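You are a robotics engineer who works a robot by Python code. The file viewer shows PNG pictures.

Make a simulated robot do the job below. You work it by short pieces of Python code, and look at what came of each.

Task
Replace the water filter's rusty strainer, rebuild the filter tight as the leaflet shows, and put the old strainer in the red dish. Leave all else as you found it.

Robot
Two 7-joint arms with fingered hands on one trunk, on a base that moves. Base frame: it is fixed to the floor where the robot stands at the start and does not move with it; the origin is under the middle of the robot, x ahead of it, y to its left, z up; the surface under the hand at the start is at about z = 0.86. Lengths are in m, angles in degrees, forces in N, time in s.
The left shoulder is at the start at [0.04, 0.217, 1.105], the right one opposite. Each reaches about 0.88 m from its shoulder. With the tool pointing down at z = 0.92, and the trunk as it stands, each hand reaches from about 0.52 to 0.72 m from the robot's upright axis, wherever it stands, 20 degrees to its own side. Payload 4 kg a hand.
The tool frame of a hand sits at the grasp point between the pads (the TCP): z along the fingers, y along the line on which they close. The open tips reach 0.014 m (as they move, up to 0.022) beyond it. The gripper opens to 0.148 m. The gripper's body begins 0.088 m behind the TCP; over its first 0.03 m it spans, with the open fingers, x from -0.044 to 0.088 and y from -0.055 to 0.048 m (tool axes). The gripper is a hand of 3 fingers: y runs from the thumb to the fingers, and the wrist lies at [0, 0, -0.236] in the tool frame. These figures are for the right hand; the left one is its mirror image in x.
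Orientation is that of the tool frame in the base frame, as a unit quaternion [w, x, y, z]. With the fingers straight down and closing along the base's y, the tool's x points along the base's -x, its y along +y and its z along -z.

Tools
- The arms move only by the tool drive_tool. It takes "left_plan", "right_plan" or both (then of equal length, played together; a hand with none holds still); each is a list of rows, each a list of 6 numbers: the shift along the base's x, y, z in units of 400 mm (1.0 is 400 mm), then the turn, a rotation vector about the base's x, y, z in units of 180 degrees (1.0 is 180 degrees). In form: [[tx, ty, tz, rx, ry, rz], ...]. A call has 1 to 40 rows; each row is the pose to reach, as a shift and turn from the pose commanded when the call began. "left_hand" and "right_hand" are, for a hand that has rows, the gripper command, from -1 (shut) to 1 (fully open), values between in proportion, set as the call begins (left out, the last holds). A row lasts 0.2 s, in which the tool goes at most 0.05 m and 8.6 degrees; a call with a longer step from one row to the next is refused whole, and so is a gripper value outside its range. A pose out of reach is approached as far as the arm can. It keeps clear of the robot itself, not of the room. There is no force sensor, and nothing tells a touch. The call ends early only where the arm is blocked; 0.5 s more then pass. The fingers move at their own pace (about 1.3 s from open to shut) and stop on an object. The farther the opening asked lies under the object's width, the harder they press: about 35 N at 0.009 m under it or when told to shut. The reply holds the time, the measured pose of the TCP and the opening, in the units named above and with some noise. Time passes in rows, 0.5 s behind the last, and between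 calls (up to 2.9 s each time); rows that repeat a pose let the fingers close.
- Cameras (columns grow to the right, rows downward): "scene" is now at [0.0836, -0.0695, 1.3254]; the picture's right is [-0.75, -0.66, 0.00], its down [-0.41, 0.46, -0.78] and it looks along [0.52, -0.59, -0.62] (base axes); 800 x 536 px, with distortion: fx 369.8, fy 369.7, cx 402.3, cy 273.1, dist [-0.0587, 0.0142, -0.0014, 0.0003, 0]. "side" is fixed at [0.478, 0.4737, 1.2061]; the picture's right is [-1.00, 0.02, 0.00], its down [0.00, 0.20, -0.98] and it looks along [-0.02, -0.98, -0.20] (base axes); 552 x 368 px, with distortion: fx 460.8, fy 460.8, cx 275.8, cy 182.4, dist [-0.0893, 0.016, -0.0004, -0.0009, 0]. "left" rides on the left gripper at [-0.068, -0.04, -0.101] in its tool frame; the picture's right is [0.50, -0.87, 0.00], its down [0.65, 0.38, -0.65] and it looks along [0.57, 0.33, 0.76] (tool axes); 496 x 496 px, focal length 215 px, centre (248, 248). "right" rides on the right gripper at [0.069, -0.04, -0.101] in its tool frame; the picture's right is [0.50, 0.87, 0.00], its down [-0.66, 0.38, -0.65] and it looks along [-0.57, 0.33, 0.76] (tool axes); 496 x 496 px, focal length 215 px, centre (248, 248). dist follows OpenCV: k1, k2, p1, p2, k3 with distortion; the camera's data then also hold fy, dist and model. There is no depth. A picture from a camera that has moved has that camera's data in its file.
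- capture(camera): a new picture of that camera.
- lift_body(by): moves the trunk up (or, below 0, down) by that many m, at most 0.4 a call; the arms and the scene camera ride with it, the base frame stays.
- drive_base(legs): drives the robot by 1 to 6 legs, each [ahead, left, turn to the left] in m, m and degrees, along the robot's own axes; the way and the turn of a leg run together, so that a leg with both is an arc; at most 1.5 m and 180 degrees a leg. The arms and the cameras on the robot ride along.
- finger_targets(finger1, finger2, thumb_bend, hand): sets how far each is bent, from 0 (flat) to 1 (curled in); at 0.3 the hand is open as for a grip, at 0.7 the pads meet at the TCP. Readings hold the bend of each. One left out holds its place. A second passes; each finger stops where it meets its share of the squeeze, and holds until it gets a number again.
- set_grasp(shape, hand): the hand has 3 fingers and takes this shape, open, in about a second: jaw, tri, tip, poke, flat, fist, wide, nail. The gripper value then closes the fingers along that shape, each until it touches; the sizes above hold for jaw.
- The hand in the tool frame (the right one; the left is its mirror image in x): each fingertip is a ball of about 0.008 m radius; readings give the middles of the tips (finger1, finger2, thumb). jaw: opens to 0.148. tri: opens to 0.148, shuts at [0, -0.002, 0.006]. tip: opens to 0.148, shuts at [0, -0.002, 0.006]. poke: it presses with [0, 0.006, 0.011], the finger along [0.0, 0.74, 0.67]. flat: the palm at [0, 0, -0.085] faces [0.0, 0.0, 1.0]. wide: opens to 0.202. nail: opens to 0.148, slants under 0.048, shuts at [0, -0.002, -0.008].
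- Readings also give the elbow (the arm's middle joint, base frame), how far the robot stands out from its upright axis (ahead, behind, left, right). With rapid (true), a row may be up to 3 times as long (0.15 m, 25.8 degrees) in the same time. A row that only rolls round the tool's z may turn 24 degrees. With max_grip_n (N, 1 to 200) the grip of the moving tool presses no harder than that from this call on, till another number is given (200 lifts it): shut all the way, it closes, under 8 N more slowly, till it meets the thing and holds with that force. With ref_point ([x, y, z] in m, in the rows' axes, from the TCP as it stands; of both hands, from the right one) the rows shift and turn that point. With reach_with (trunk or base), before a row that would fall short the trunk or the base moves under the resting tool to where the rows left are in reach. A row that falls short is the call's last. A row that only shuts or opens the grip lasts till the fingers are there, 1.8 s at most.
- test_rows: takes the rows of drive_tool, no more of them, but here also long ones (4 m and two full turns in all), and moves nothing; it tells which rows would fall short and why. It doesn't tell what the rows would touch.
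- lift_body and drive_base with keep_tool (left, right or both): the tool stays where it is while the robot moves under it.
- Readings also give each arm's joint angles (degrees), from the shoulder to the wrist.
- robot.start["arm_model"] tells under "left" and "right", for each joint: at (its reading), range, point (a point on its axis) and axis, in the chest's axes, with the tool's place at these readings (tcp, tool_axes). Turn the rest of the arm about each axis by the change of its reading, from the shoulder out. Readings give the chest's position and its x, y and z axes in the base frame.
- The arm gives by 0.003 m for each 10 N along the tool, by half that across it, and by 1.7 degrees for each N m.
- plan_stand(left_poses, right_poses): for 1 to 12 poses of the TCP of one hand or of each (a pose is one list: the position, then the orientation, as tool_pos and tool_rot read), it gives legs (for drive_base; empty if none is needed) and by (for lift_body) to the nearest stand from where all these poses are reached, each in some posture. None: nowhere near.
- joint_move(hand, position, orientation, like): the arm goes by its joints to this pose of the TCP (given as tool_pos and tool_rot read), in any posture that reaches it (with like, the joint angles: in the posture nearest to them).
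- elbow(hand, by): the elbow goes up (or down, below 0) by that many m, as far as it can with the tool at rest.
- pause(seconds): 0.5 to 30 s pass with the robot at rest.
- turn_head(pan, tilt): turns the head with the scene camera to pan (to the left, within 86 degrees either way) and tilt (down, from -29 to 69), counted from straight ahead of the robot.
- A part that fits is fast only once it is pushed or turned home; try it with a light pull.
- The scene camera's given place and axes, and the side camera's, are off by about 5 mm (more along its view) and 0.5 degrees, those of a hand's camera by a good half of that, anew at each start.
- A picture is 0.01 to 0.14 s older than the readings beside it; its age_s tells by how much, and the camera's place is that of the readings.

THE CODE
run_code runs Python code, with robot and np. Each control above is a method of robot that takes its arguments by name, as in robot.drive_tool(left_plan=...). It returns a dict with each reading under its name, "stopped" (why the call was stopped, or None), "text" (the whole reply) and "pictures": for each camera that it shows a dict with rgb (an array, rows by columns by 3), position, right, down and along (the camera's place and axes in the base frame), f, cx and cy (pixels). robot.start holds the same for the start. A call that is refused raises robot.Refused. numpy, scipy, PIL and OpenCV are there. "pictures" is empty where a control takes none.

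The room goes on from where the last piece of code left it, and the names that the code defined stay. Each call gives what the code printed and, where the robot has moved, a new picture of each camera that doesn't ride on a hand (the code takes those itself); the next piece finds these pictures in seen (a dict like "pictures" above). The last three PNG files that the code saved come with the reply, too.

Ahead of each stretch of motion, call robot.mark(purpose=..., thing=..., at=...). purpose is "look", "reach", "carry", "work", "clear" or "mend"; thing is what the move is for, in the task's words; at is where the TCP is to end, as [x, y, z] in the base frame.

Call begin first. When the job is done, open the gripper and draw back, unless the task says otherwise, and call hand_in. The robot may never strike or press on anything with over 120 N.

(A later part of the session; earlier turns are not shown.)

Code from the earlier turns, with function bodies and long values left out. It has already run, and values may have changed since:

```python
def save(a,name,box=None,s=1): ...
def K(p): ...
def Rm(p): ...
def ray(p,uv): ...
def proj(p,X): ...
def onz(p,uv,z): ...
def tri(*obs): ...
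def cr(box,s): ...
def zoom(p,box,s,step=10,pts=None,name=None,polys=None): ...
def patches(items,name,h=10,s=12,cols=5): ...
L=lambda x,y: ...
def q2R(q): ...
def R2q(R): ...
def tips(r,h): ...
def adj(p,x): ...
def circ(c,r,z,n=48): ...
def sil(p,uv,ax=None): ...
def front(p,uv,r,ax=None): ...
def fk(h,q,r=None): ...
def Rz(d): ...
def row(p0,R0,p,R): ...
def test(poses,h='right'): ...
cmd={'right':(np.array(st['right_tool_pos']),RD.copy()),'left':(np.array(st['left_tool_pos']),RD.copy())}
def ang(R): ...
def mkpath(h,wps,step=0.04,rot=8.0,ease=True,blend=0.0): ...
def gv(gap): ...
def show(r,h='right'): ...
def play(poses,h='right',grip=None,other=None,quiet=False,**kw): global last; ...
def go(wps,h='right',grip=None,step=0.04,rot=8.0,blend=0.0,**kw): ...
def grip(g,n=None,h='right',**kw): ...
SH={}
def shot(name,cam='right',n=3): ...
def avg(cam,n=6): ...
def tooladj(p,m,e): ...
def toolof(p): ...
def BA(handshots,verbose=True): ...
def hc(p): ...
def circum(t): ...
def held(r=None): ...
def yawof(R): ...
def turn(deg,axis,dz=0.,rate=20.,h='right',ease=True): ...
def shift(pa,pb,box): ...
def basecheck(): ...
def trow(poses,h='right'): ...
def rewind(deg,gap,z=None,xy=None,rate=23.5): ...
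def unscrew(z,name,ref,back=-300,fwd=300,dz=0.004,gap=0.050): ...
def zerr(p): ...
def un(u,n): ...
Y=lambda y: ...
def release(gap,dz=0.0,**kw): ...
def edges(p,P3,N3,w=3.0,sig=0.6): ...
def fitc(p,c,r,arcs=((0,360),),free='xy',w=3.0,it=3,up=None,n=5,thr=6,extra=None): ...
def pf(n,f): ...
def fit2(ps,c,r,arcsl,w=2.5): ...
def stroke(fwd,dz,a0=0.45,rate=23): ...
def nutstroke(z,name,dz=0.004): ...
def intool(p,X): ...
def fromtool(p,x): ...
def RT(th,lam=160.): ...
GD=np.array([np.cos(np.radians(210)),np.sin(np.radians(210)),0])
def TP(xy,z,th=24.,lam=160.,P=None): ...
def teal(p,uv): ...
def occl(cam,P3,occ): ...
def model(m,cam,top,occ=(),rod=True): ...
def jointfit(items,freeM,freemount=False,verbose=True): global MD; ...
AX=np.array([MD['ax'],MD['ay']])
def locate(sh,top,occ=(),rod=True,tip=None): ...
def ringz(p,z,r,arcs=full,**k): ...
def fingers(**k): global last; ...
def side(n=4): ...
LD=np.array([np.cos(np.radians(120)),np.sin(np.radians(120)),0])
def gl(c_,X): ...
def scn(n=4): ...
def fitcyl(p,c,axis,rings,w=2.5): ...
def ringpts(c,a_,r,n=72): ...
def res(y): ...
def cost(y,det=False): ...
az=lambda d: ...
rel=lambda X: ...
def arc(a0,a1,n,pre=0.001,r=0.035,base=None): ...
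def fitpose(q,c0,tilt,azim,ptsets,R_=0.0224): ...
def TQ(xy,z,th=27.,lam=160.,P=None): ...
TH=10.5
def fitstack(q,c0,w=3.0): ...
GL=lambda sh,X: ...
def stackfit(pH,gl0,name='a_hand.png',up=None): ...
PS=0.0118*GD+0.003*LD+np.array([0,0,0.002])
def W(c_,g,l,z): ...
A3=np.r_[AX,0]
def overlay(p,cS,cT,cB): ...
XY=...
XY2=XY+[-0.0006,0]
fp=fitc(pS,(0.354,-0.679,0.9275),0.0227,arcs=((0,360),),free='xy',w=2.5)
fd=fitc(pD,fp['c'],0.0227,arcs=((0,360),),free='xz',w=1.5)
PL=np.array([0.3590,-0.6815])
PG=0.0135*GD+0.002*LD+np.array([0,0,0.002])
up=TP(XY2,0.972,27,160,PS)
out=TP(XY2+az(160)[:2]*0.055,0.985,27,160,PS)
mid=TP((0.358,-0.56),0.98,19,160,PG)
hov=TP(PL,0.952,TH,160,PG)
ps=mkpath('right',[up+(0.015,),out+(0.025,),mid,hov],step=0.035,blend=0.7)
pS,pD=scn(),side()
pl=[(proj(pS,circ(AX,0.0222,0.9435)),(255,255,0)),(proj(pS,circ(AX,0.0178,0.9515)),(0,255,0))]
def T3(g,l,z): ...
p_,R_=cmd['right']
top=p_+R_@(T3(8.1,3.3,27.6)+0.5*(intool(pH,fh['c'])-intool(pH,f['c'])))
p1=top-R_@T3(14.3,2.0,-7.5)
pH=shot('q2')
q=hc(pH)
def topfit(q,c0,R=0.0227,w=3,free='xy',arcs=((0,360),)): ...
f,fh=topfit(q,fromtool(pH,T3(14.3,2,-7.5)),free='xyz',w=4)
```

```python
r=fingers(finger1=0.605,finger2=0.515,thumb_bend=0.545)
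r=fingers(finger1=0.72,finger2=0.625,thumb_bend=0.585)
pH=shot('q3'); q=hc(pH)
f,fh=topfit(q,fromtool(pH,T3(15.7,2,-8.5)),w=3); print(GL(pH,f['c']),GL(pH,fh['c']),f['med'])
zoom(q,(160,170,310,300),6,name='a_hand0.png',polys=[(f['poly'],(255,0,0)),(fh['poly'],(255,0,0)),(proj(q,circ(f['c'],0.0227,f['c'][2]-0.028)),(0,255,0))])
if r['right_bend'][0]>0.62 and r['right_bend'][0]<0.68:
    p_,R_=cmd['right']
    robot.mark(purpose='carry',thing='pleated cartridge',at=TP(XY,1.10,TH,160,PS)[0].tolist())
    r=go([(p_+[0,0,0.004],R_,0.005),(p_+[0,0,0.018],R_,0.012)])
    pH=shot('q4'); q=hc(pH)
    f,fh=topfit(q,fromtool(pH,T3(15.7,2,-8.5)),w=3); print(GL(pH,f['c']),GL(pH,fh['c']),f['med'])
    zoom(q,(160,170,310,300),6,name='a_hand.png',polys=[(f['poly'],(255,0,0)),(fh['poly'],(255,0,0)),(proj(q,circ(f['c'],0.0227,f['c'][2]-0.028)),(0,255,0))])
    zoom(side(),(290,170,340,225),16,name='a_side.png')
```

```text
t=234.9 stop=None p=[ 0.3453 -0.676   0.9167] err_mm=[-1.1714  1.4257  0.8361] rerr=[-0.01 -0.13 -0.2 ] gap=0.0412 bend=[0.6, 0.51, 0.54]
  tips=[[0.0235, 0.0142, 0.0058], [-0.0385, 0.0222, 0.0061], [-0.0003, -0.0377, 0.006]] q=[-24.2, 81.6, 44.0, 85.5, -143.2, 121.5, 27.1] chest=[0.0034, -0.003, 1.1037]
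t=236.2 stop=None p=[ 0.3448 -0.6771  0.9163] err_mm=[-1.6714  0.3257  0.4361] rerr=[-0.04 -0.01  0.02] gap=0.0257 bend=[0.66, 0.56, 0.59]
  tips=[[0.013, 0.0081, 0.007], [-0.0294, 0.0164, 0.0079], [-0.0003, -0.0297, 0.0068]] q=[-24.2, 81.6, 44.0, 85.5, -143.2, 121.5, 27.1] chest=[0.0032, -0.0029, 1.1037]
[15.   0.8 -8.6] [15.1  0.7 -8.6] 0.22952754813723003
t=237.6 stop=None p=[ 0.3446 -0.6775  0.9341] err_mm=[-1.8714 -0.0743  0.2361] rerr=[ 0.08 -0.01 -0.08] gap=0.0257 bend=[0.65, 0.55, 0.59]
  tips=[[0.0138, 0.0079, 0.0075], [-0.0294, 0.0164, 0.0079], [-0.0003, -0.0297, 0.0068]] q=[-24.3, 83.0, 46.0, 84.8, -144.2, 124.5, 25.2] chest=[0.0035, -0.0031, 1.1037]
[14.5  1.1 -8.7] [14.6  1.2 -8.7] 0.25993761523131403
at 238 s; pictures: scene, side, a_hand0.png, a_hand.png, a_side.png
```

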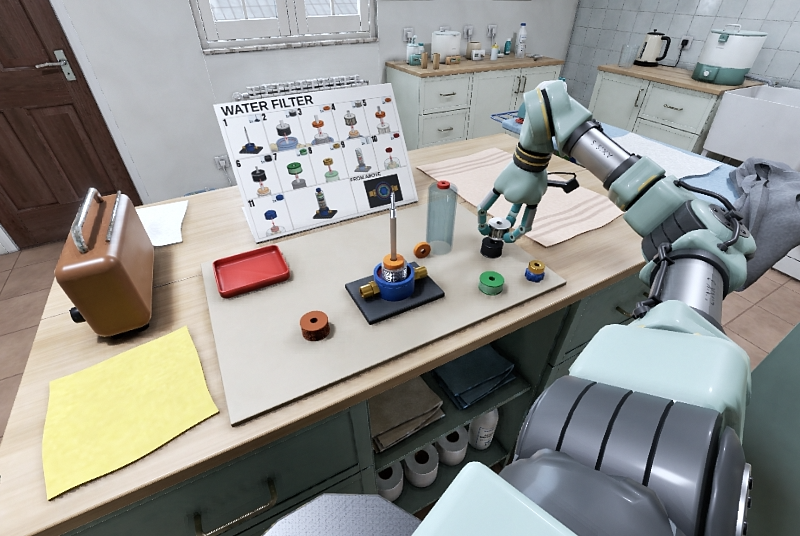

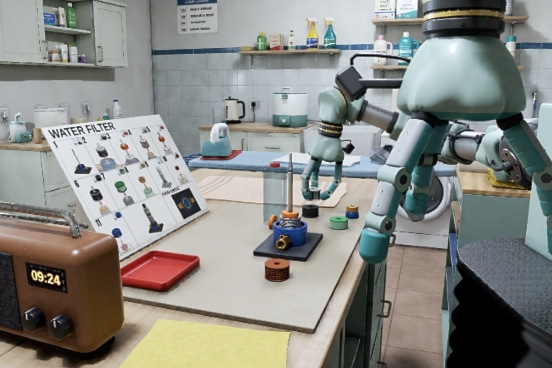

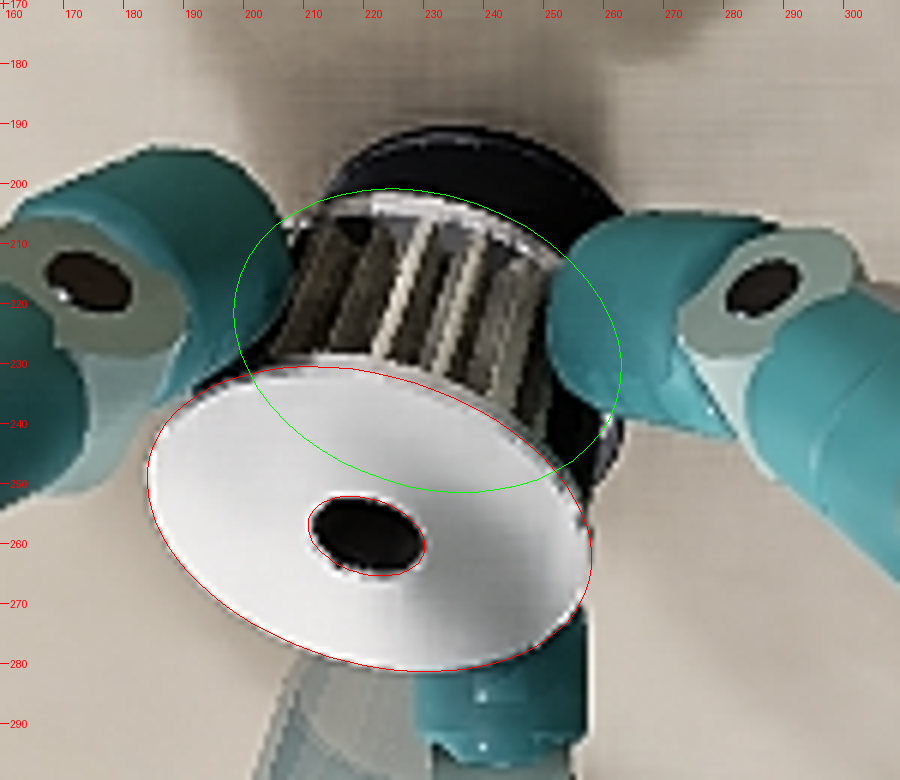

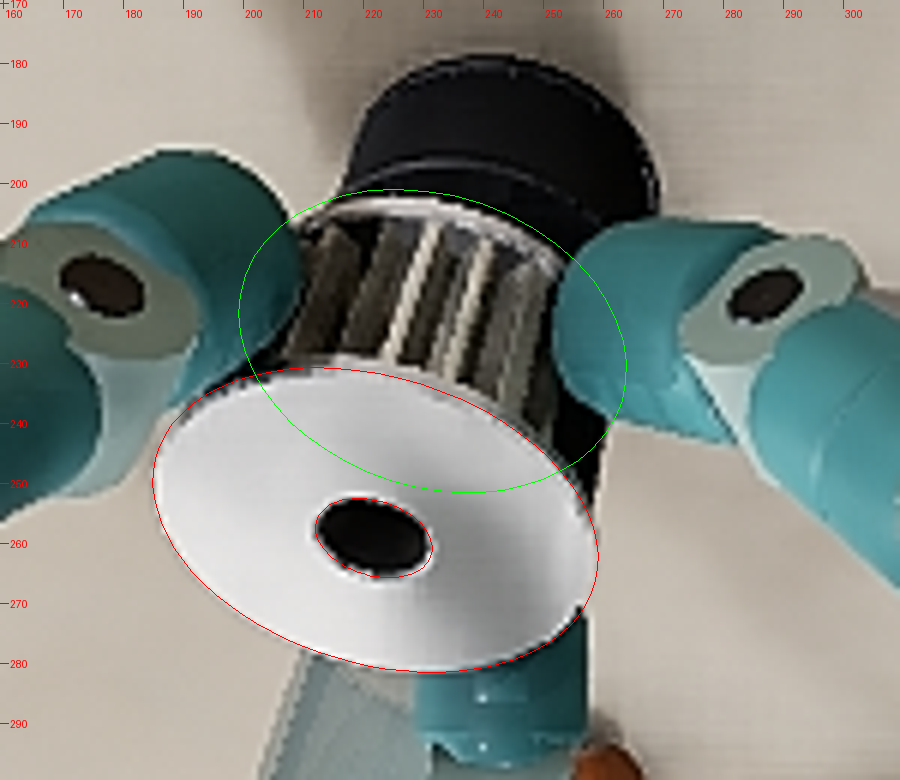

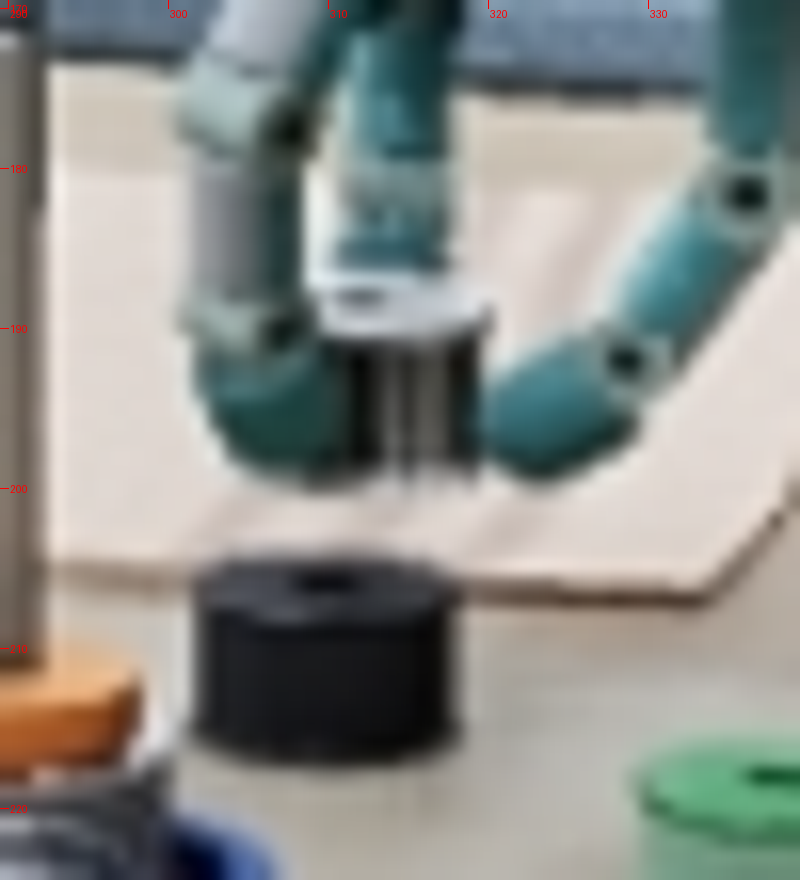

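```python
PS=T3(12.5,1.1,2); XY=np.array([0.4285,-0.4429])
hov=TP(XY,1.100,TH,160,PS); R_=hov[1]
ps=mkpath('right',[(np.array([0.345,-0.65,1.03]),R_),(np.array([0.37,-0.53,1.104]),R_),hov],step=0.035,blend=1.2)
print(len(ps),trow(ps)[:60])
robot.mark(purpose='carry',thing='pleated cartridge',at=hov[0].tolist())
r=play(ps)
def onrod(name,top,gl0,Rr,h,tip=None,arcs=((0,360),),barcs=((-45,45),),free='xyz'):
    pH=shot(name); pD=side(); pS=scn(); print('zerr',round(zerr(pH),1))
    z=pH['cmd'][0][2]; c_=locate(pH,top,occ=[(AX,Rr+0.001,z-gl0[2]/1000-h,z-gl0[2]/1000+0.003)],tip=tip)
    f,fh=topfit(c_,W(c_,*gl0),Rr,w=2.5,free=free,arcs=arcs); cT=(f['c']+fh['c'])/2
    f2=fitc(c_,cT-[0,0,h],Rr,arcs=barcs,free='xy',w=2)
    print('top',(f['c']-A3)*1000,round(f['med'],2),'hole',(fh['c']-A3)*1000,'bottom',(f2['c']-A3)*1000,round(f2['med'],2),'in tool',gl(c_,cT))
    ov=lambda p:[(proj(p,circ(cT,Rr,cT[2])),(0,255,0)),(proj(p,circ(cT,0.006,cT[2])),(0,255,0)),(proj(p,circ(cT,Rr,cT[2]-h)),(255,0,255)),(proj(p,[[*AX,1.0],[*AX,1.0743]]),(255,0,0))]
    for p,nm,hw,s in((c_,'a_hand.png',65,7),(pD,'a_side.png',24,18),(pS,'a_scene.png',28,16)):
        u,v=proj(p,cT-[0,0,h/2+0.005])[0].astype(int); zoom(p,(u-hw,v-hw,u+hw,v+hw),s,name=nm,polys=ov(p))
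    return c_,cT,f2['c']
c_,cT,cB=onrod('q5',0.9515,(14.5,1.1,-8.7),0.0227,0.028)
```

```text
12 every row is in reach
right fingertips at the last pose, as 
t=240.6 stop=None p=[ 0.4131 -0.4376  1.101 ] err_mm=[-3.1318  2.0053  1.3114] rerr=[-0.15  0.09 -0.11] gap=0.0253 bend=[0.66, 0.56, 0.59]
  tips=[[0.012, 0.0074, 0.0086], [-0.0294, 0.0164, 0.0079], [-0.0003, -0.0297, 0.0068]] q=[-34.5, 111.8, 62.9, 103.3, -121.4, 130.4, 65.0] chest=[0.0039, -0.0016, 1.1041]
zerr 1.7
   n 137 med 0.13 d [ 1.1  0.  -0.3] [-0.03 -0.18  0.02] true-cmd [-2.3  2.3  2. ] tip None
top [  -0.7937    1.6781 1112.3769] 0.22 hole [  -0.8111    1.6062 1112.3769] bottom [  -0.192     1.9408 1084.3769] 0.12 in tool [15.4  1.7 -8. ]
at 241 s; pictures: scene, side, a_hand.png, a_side.png, a_scene.png
```

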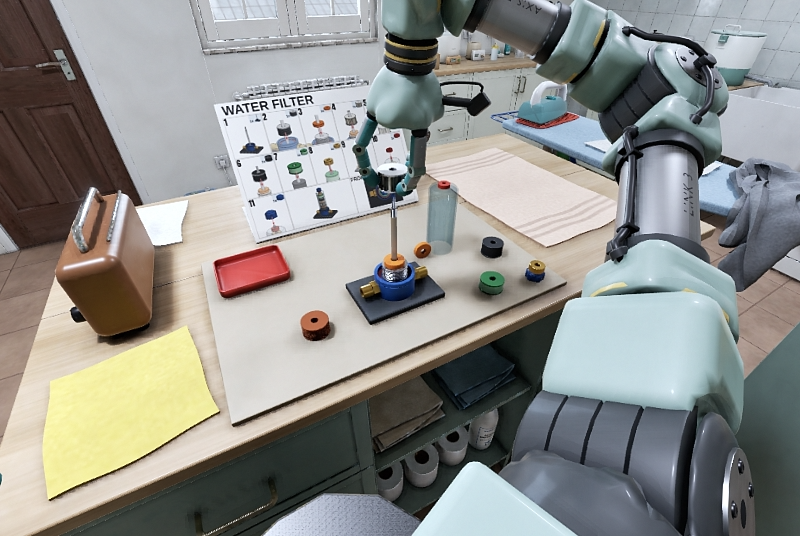

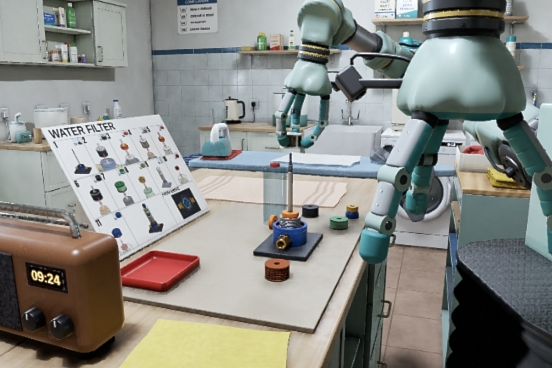

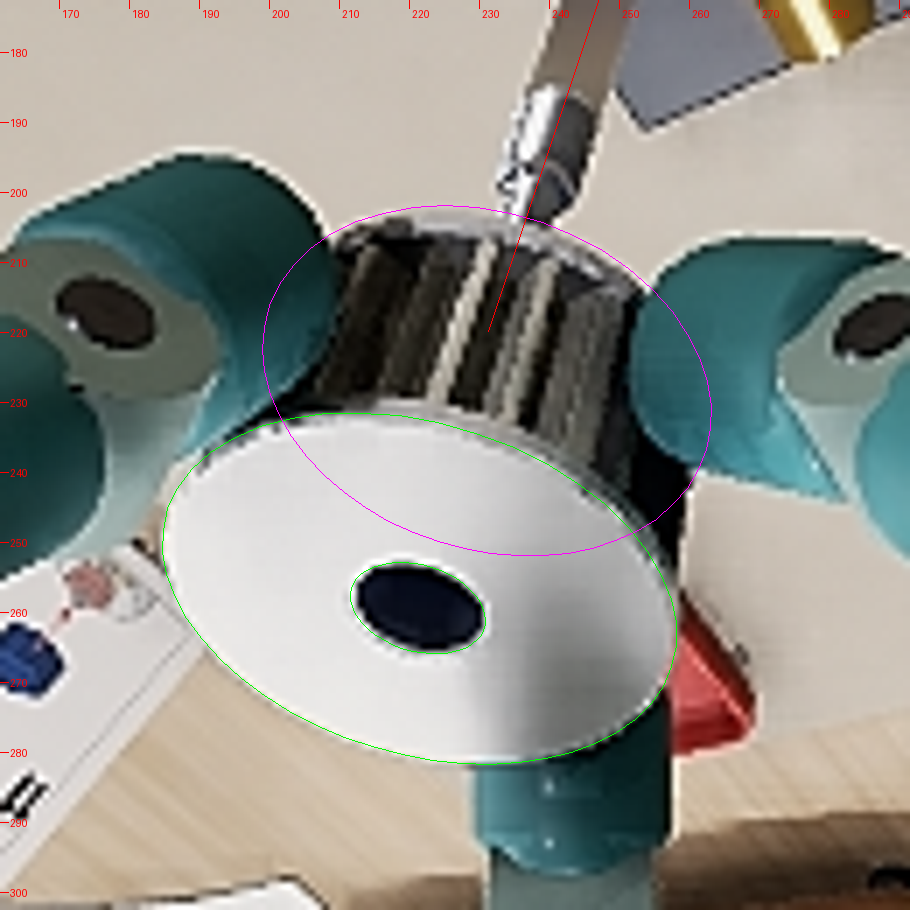

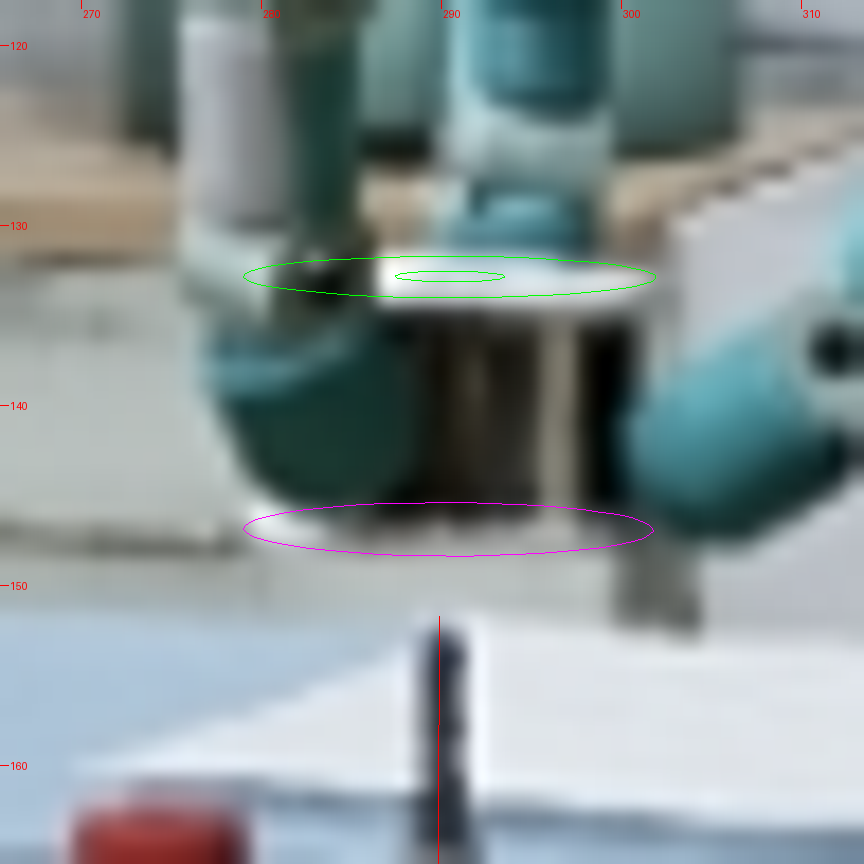

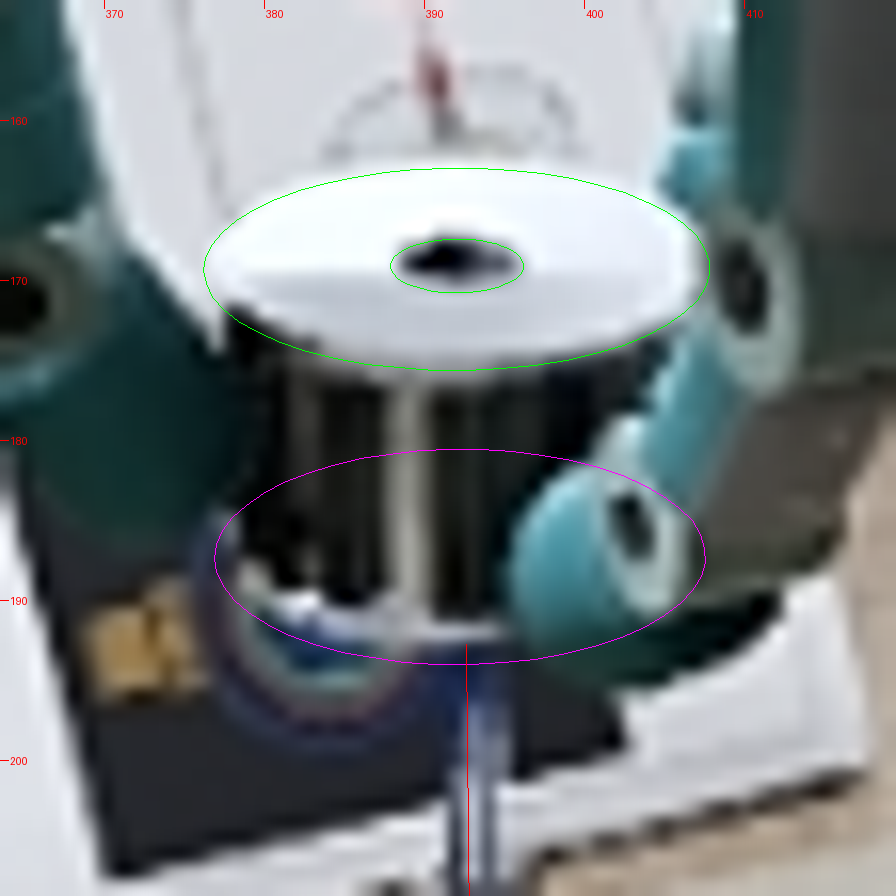

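```python
XY=XY+np.array([0.0,-0.0016])
w=[TP(XY,1.095,TH,160,PS)+(0.005,),TP(XY,1.069,TH,160,PS)+(0.011,),TP(XY,1.054,TH,160,PS)+(0.006,)]
robot.mark(purpose='carry',thing='pleated cartridge',at=TP(XY,0.969,27,160,PS)[0].tolist())
r=go(w)
c_,cT,cB=onrod('q6',0.9515,(15.2,1.5,-8.2),0.0227,0.028)
```

```text
t=242.5 stop=None p=[ 0.4138 -0.4412  1.0545] err_mm=[-2.4318  0.0053  0.8114] rerr=[-0.02 -0.02 -0.21] gap=0.0251 bend=[0.66, 0.55, 0.59]
  tips=[[0.0121, 0.0089, 0.0079], [-0.0294, 0.0164, 0.0079], [-0.0003, -0.0297, 0.0068]] q=[-41.1, 107.7, 65.2, 108.2, -122.4, 125.1, 69.9] chest=[0.0039, -0.0013, 1.1046]
zerr 1.4
   n 108 med 0.13 d [-0.   0.2  0. ] [-0.06 -0.03  0.05] true-cmd [-0.7  1.3  2.1] tip None
top [   0.9624   -0.5443 1066.3206] 0.23 hole [   1.048    -0.4461 1066.3206] bottom [   1.5789   -0.2979 1038.3206] 0.13 in tool [15.4  2.2 -7.9]
at 242 s; pictures: scene, side, a_hand.png, a_side.png, a_scene.png
```

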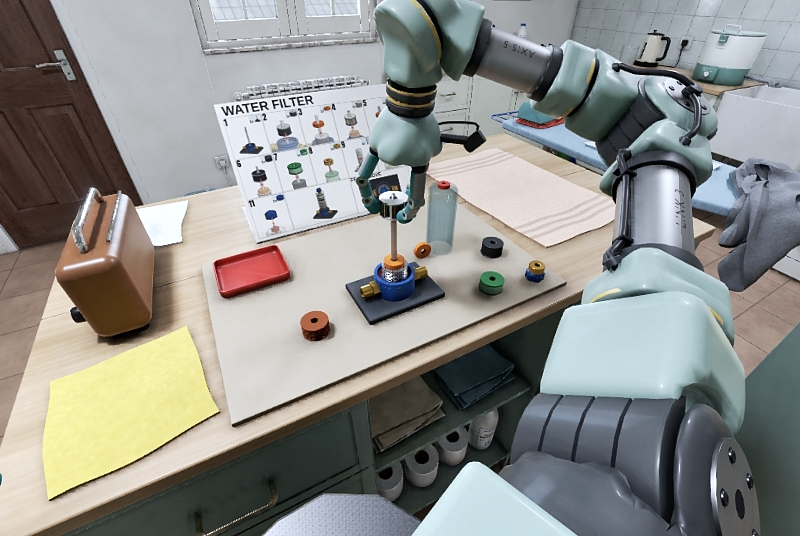

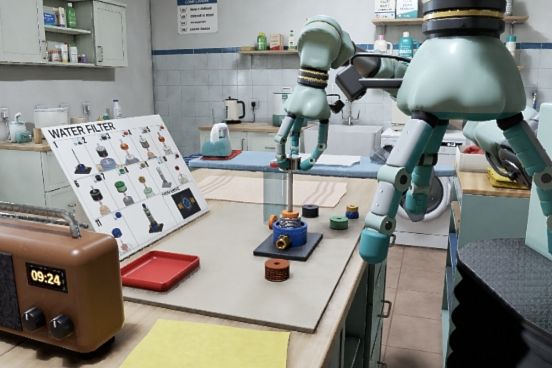

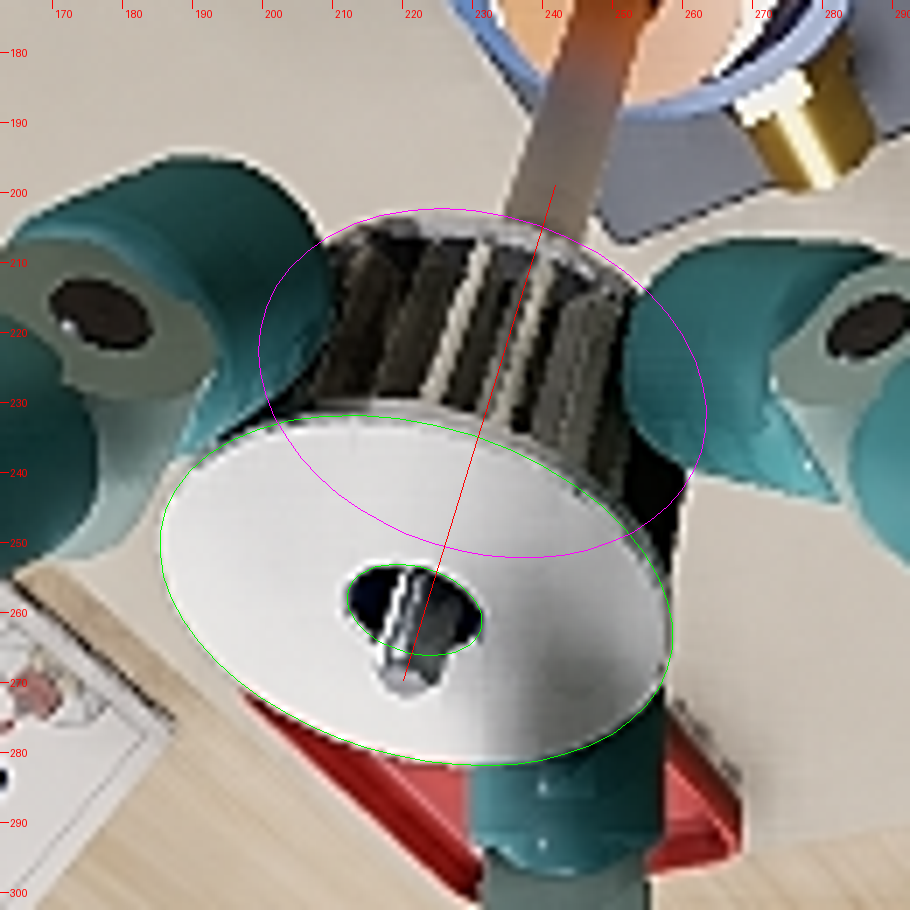

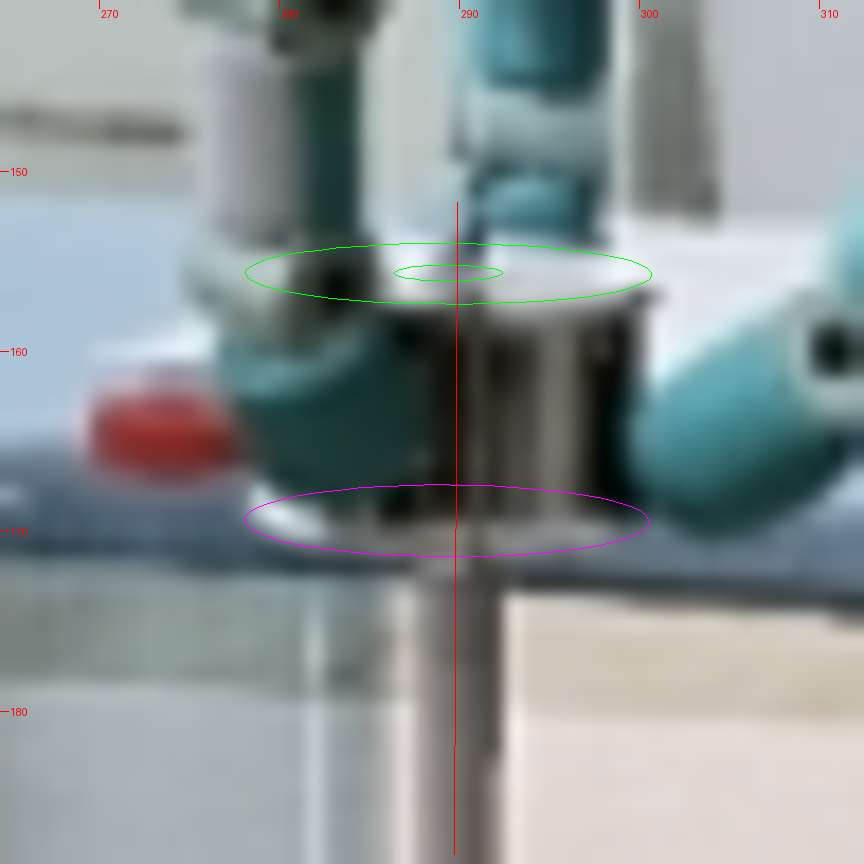

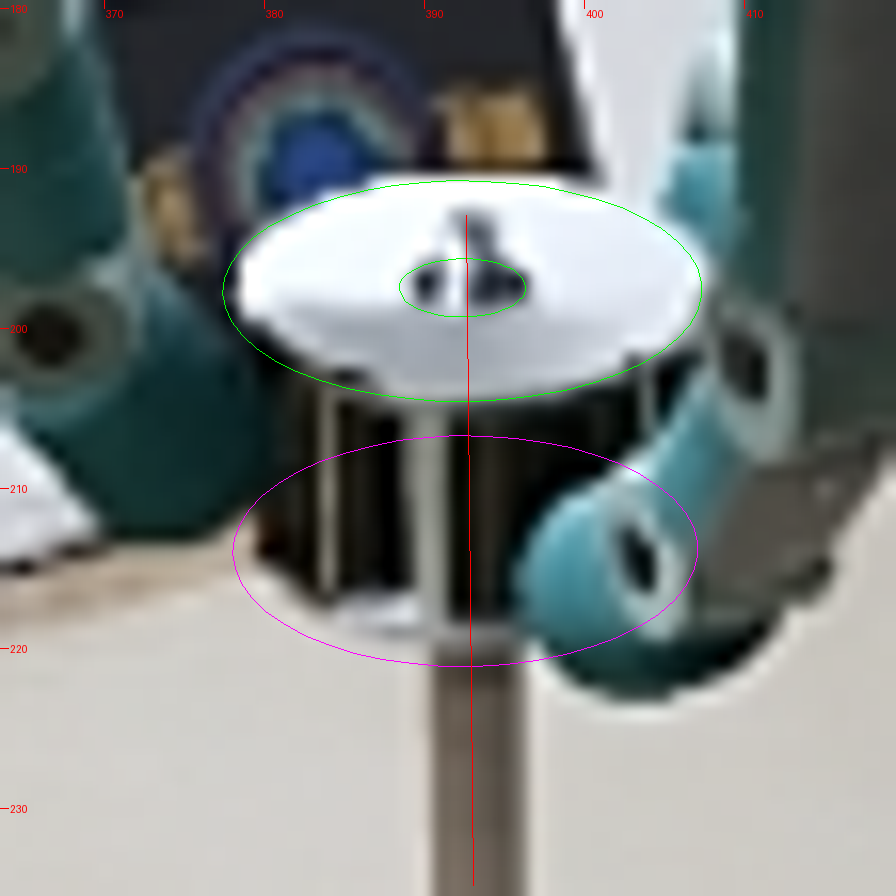

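```python
XY=XY+np.array([-0.0009,0.0003])
r=play([TP(XY,1.0535,TH,160,PS),TP(XY,1.051,TH,160,PS),TP(XY,1.047,TH,160,PS),TP(XY,1.044,TH,160,PS)])
pH=shot('q7',n=1); e=zerr(pH); print(e)
if e<2.6:
    r=go([TP(XY,1.008,TH,160,PS)],step=0.011)
    pH=shot('q8',n=1); e=zerr(pH); print(e)
    if e<2.6:
        r=fingers(finger1=0.51)
        if r['right_bend'][0]<0.56:
            r=go([TP(XY+[-0.0003,0],0.994,26,160,PS)],step=0.008,rot=4)
pH=shot('q9'); pD=side(); pS=scn(); print('zerr',zerr(pH))
zoom(pH,(130,160,320,380),5,name='a_hand.png');zoom(pD,(265,125,335,235),9,name='a_side.png')
```

```text
t=243.6 stop=None p=[ 0.4138 -0.4403  1.0453] err_mm=[-1.5318  0.6053  1.6114] rerr=[-0.03  0.09 -0.21] gap=0.0251 bend=[0.66, 0.55, 0.59]
  tips=[[0.0121, 0.0089, 0.0079], [-0.0294, 0.0164, 0.0079], [-0.0003, -0.0297, 0.0068]] q=[-42.1, 107.1, 65.1, 109.4, -122.3, 123.5, 71.4] chest=[0.004, -0.0016, 1.1046]
1.8363086339394652
t=245.0 stop=None p=[ 0.415  -0.4413  1.0086] err_mm=[-0.3318 -0.3947  0.9114] rerr=[-0.03  0.09 -0.21] gap=0.0251 bend=[0.66, 0.55, 0.59]
  tips=[[0.0121, 0.0089, 0.0079], [-0.0294, 0.0164, 0.0079], [-0.0003, -0.0297, 0.0068]] q=[-45.9, 105.0, 63.9, 112.3, -122.0, 117.3, 75.9] chest=[0.0037, -0.0014, 1.1046]
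0.935938377463641
t=246.3 stop=None p=[ 0.4153 -0.4409  1.0085] err_mm=[-0.0318  0.0053  0.8114] rerr=[-0.03  0.09 -0.21] gap=0.0462 bend=[0.53, 0.56, 0.57]
  tips=[[0.032, 0.0197, 0.0089], [-0.027, 0.0182, 0.0082], [0.0002, -0.0319, 0.0058]] q=[-45.9, 105.0, 63.9, 112.5, -122.0, 117.3, 75.9] chest=[0.0043, -0.0013, 1.1045]
t=247.9 stop=None p=[ 0.4139 -0.4404  0.9909] err_mm=[-1.6425  0.6912  0.5821] rerr=[0.08 0.24 0.12] gap=0.048 bend=[0.51, 0.56, 0.59]
  tips=[[0.0352, 0.0217, 0.0092], [-0.027, 0.0182, 0.0082], [0.0009, -0.0298, 0.005]] q=[-45.9, 97.2, 63.8, 127.5, -133.2, 108.3, 88.0] chest=[0.0038, -0.0013, 1.1046]
zerr 0.7579556109548191
at 248 s; pictures: scene, side, a_hand.png, a_side.png
```

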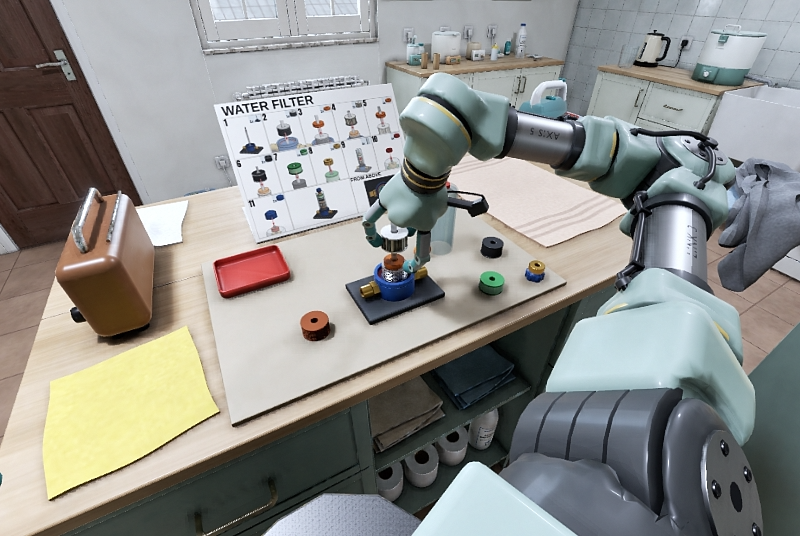

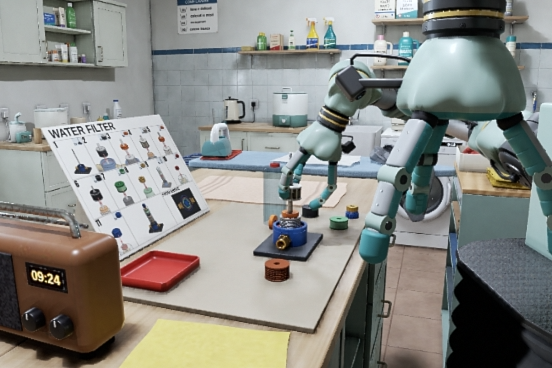

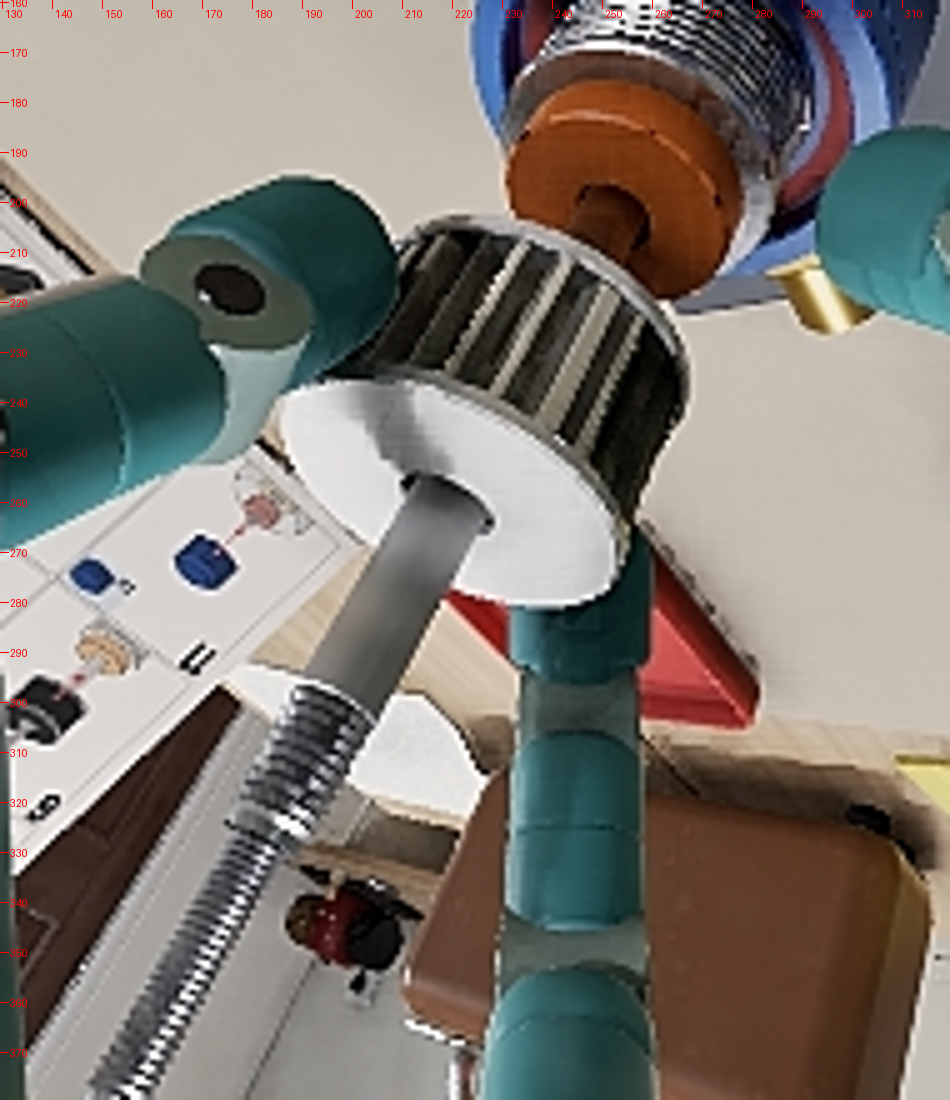

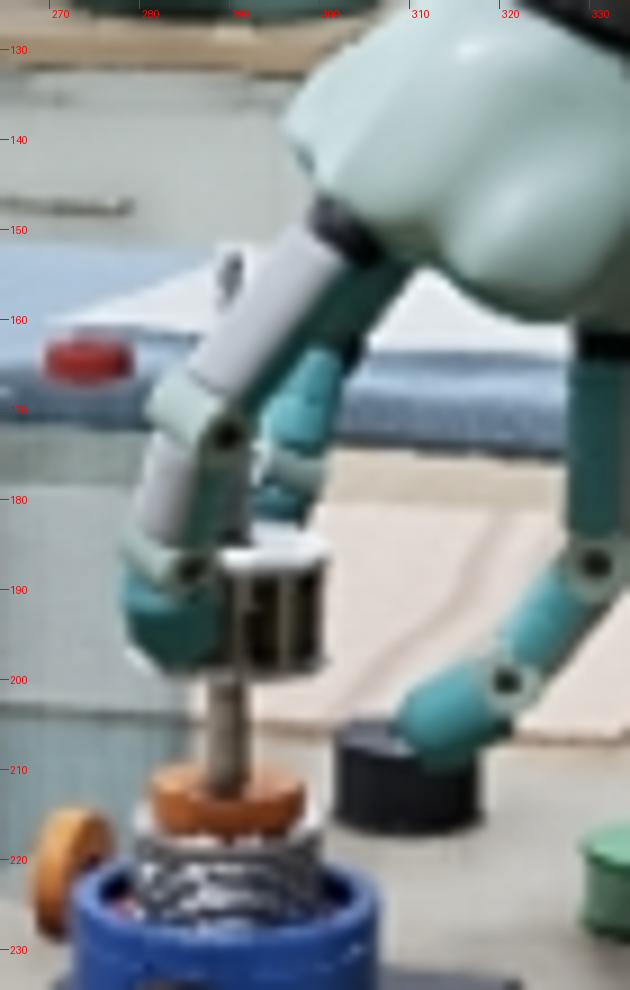

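```python
XY2=XY+[-0.0005,0]
r=go([TP(XY2,0.974,26,160,PS)+(0.011,),TP(XY2,0.9665,26,160,PS)+(0.005,)])
pH=shot('q10'); e=zerr(pH); print(e); pD=side(2)
zoom(pD,(265,165,335,245),11,name='a_side0.png')
robot.mark(purpose='clear',thing='pleated cartridge',at=cmd['right'][0].tolist())
r=fingers(finger2=0.50,thumb_bend=0.52)
pH=shot('q11'); pD=side(); 
zoom(pH,(150,150,320,320),5,name='a_hand.png');zoom(pD,(265,165,335,245),11,name='a_side.png',polys=[(proj(pD,circ(AX,0.0227,0.9795)),(255,0,0))])
```

```text
t=249.1 stop=None p=[ 0.4144 -0.4408  0.9626] err_mm=[-0.9425  0.2912 -0.2179] rerr=[0.18 0.15 0.27] gap=0.048 bend=[0.51, 0.56, 0.58]
  tips=[[0.0352, 0.0217, 0.0092], [-0.027, 0.0182, 0.0082], [0.0009, -0.0298, 0.005]] q=[-48.4, 95.9, 61.4, 129.1, -134.7, 103.8, 91.3] chest=[0.004, -0.0013, 1.1046]
0.5444797080899066
t=250.2 stop=None p=[ 0.4128 -0.442   0.9623] err_mm=[-2.5425 -0.9088 -0.5179] rerr=[ 0.    0.11 -0.  ] gap=0.0581 bend=[0.51, 0.5, 0.52]
  tips=[[0.0369, 0.0222, 0.0056], [-0.0389, 0.0229, 0.0069], [0.0, -0.0406, 0.0063]] q=[-48.5, 95.9, 61.4, 129.2, -134.8, 103.7, 91.6] chest=[0.0037, -0.0016, 1.1046]
at 250 s; pictures: scene, side, a_side0.png, a_hand.png, a_side.png
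```

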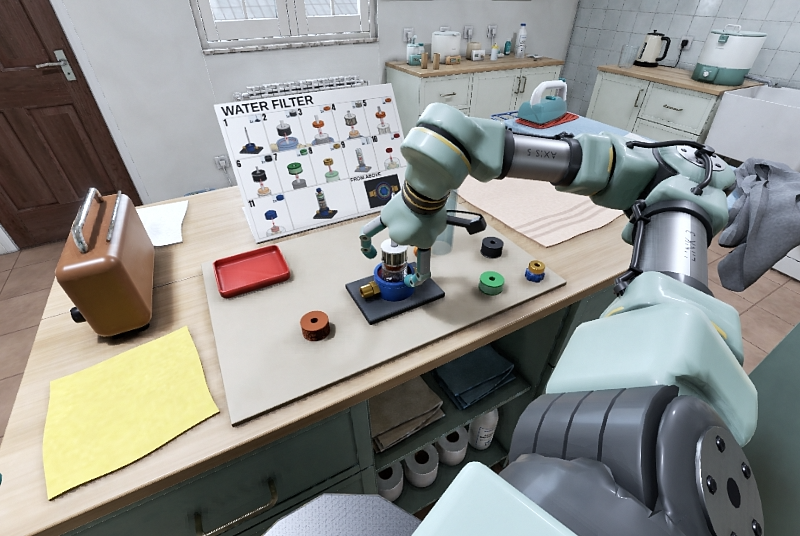

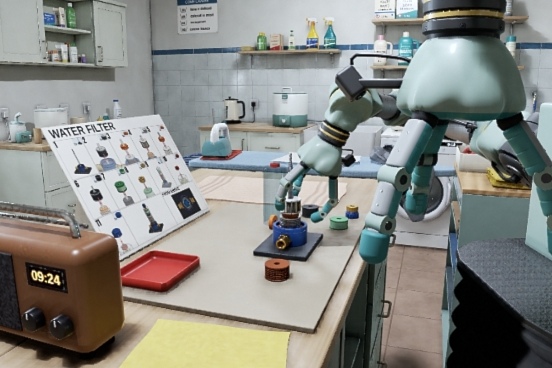

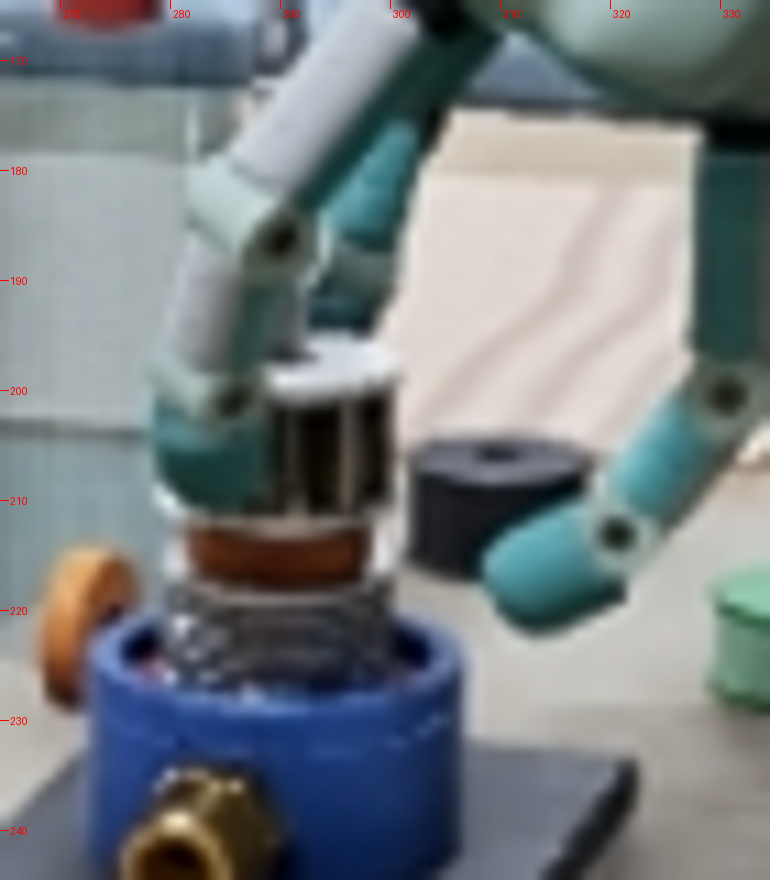

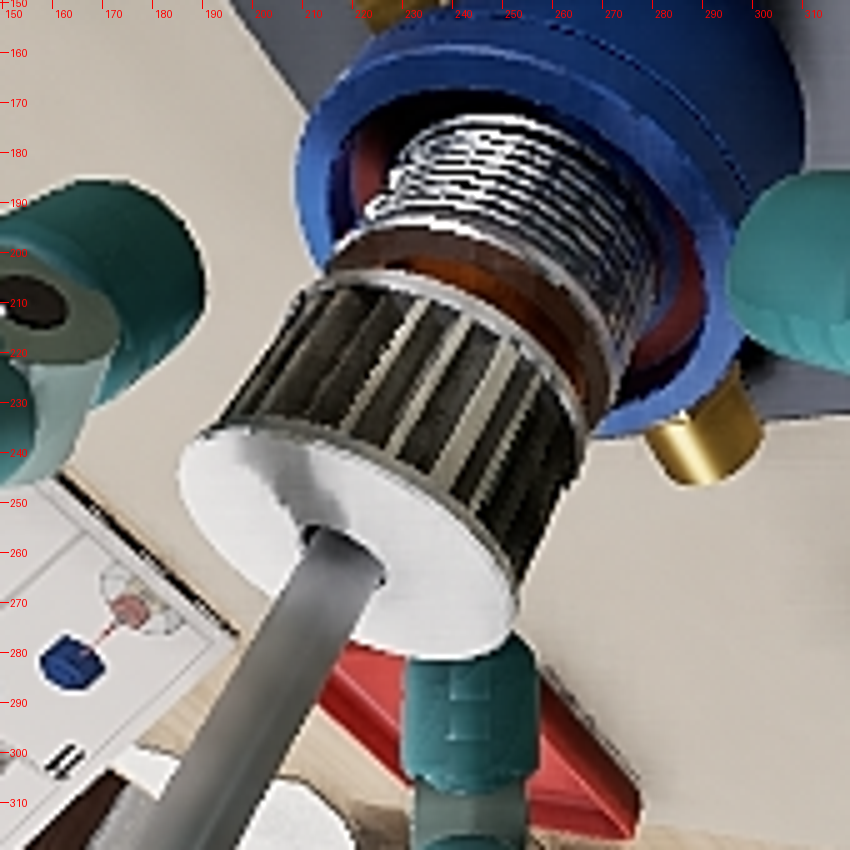

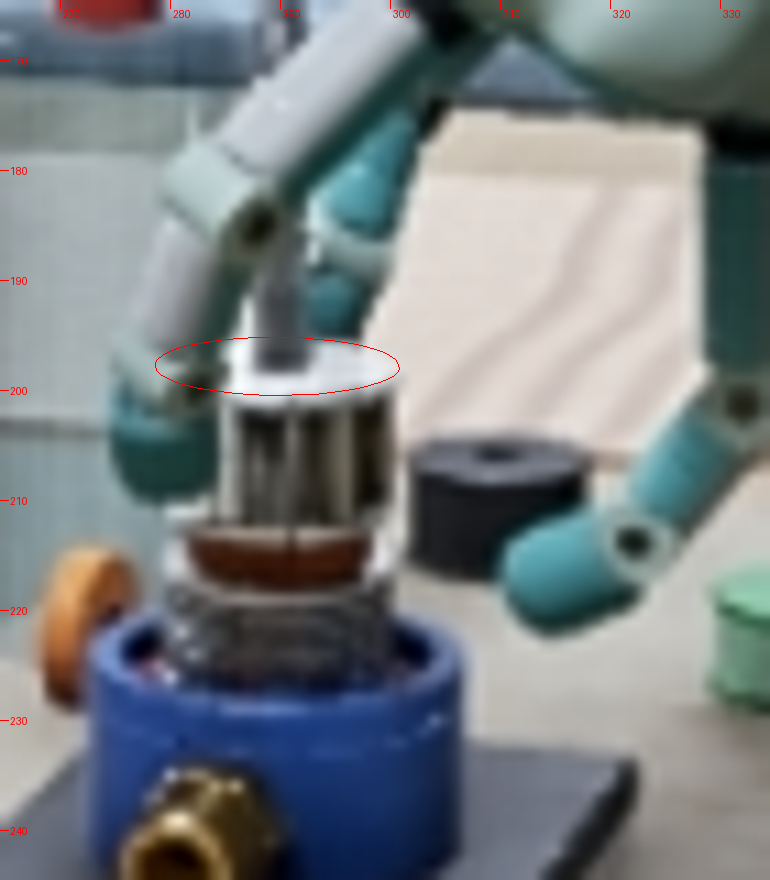

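```python
cA=locate(SH['n4s'],0.92,occ=[(AX,0.0235,1.08,1.115)]); cB_=locate(SH['q6'],0.9515,occ=[(AX,0.0235,1.038,1.07)])
pS0=scn()
def sealpolys(p,c,phi,R=0.018,h=0.008):
    a_=az(phi); return [(proj(p,ringpts(c+a_*s*h/2,a_,rr)),col) for s,col in((1,(0,255,0)),(-1,(0,255,255))) for rr in(R,0.006)]
c0=np.array([0.4585,-0.562,0.8918]); BW=np.array([0.456,-0.612])
def bowlpolys(p,BW): return [(proj(p,circ(BW,0.029,0.874)),(255,0,255)),(proj(p,circ(BW,0.029,1.010)),(255,0,255)),(proj(p,circ(BW,0.0145,1.024)),(255,255,0))]
zoom(cA,(0,0,230,130),5,name='a_1.png',polys=sealpolys(cA,c0,165)+bowlpolys(cA,BW))
zoom(cB_,(0,0,230,130),5,name='a_2.png',polys=sealpolys(cB_,c0,165)+bowlpolys(cB_,BW))
save(SH['q1']['rgb'],'a_3.png',s=2)
```

```text
n 152 med 0.13 d [ 0.7 -0.5  0.8] [-0.05 -0.12 -0.03] true-cmd [-1.8  0.1  0.7] tip None
   n 109 med 0.12 d [-0.   0.1  0.1] [-0.05 -0.03  0.06] true-cmd [-0.7  1.2  2.1] tip None
at 250 s; pictures: a_1.png, a_2.png, a_3.png
```

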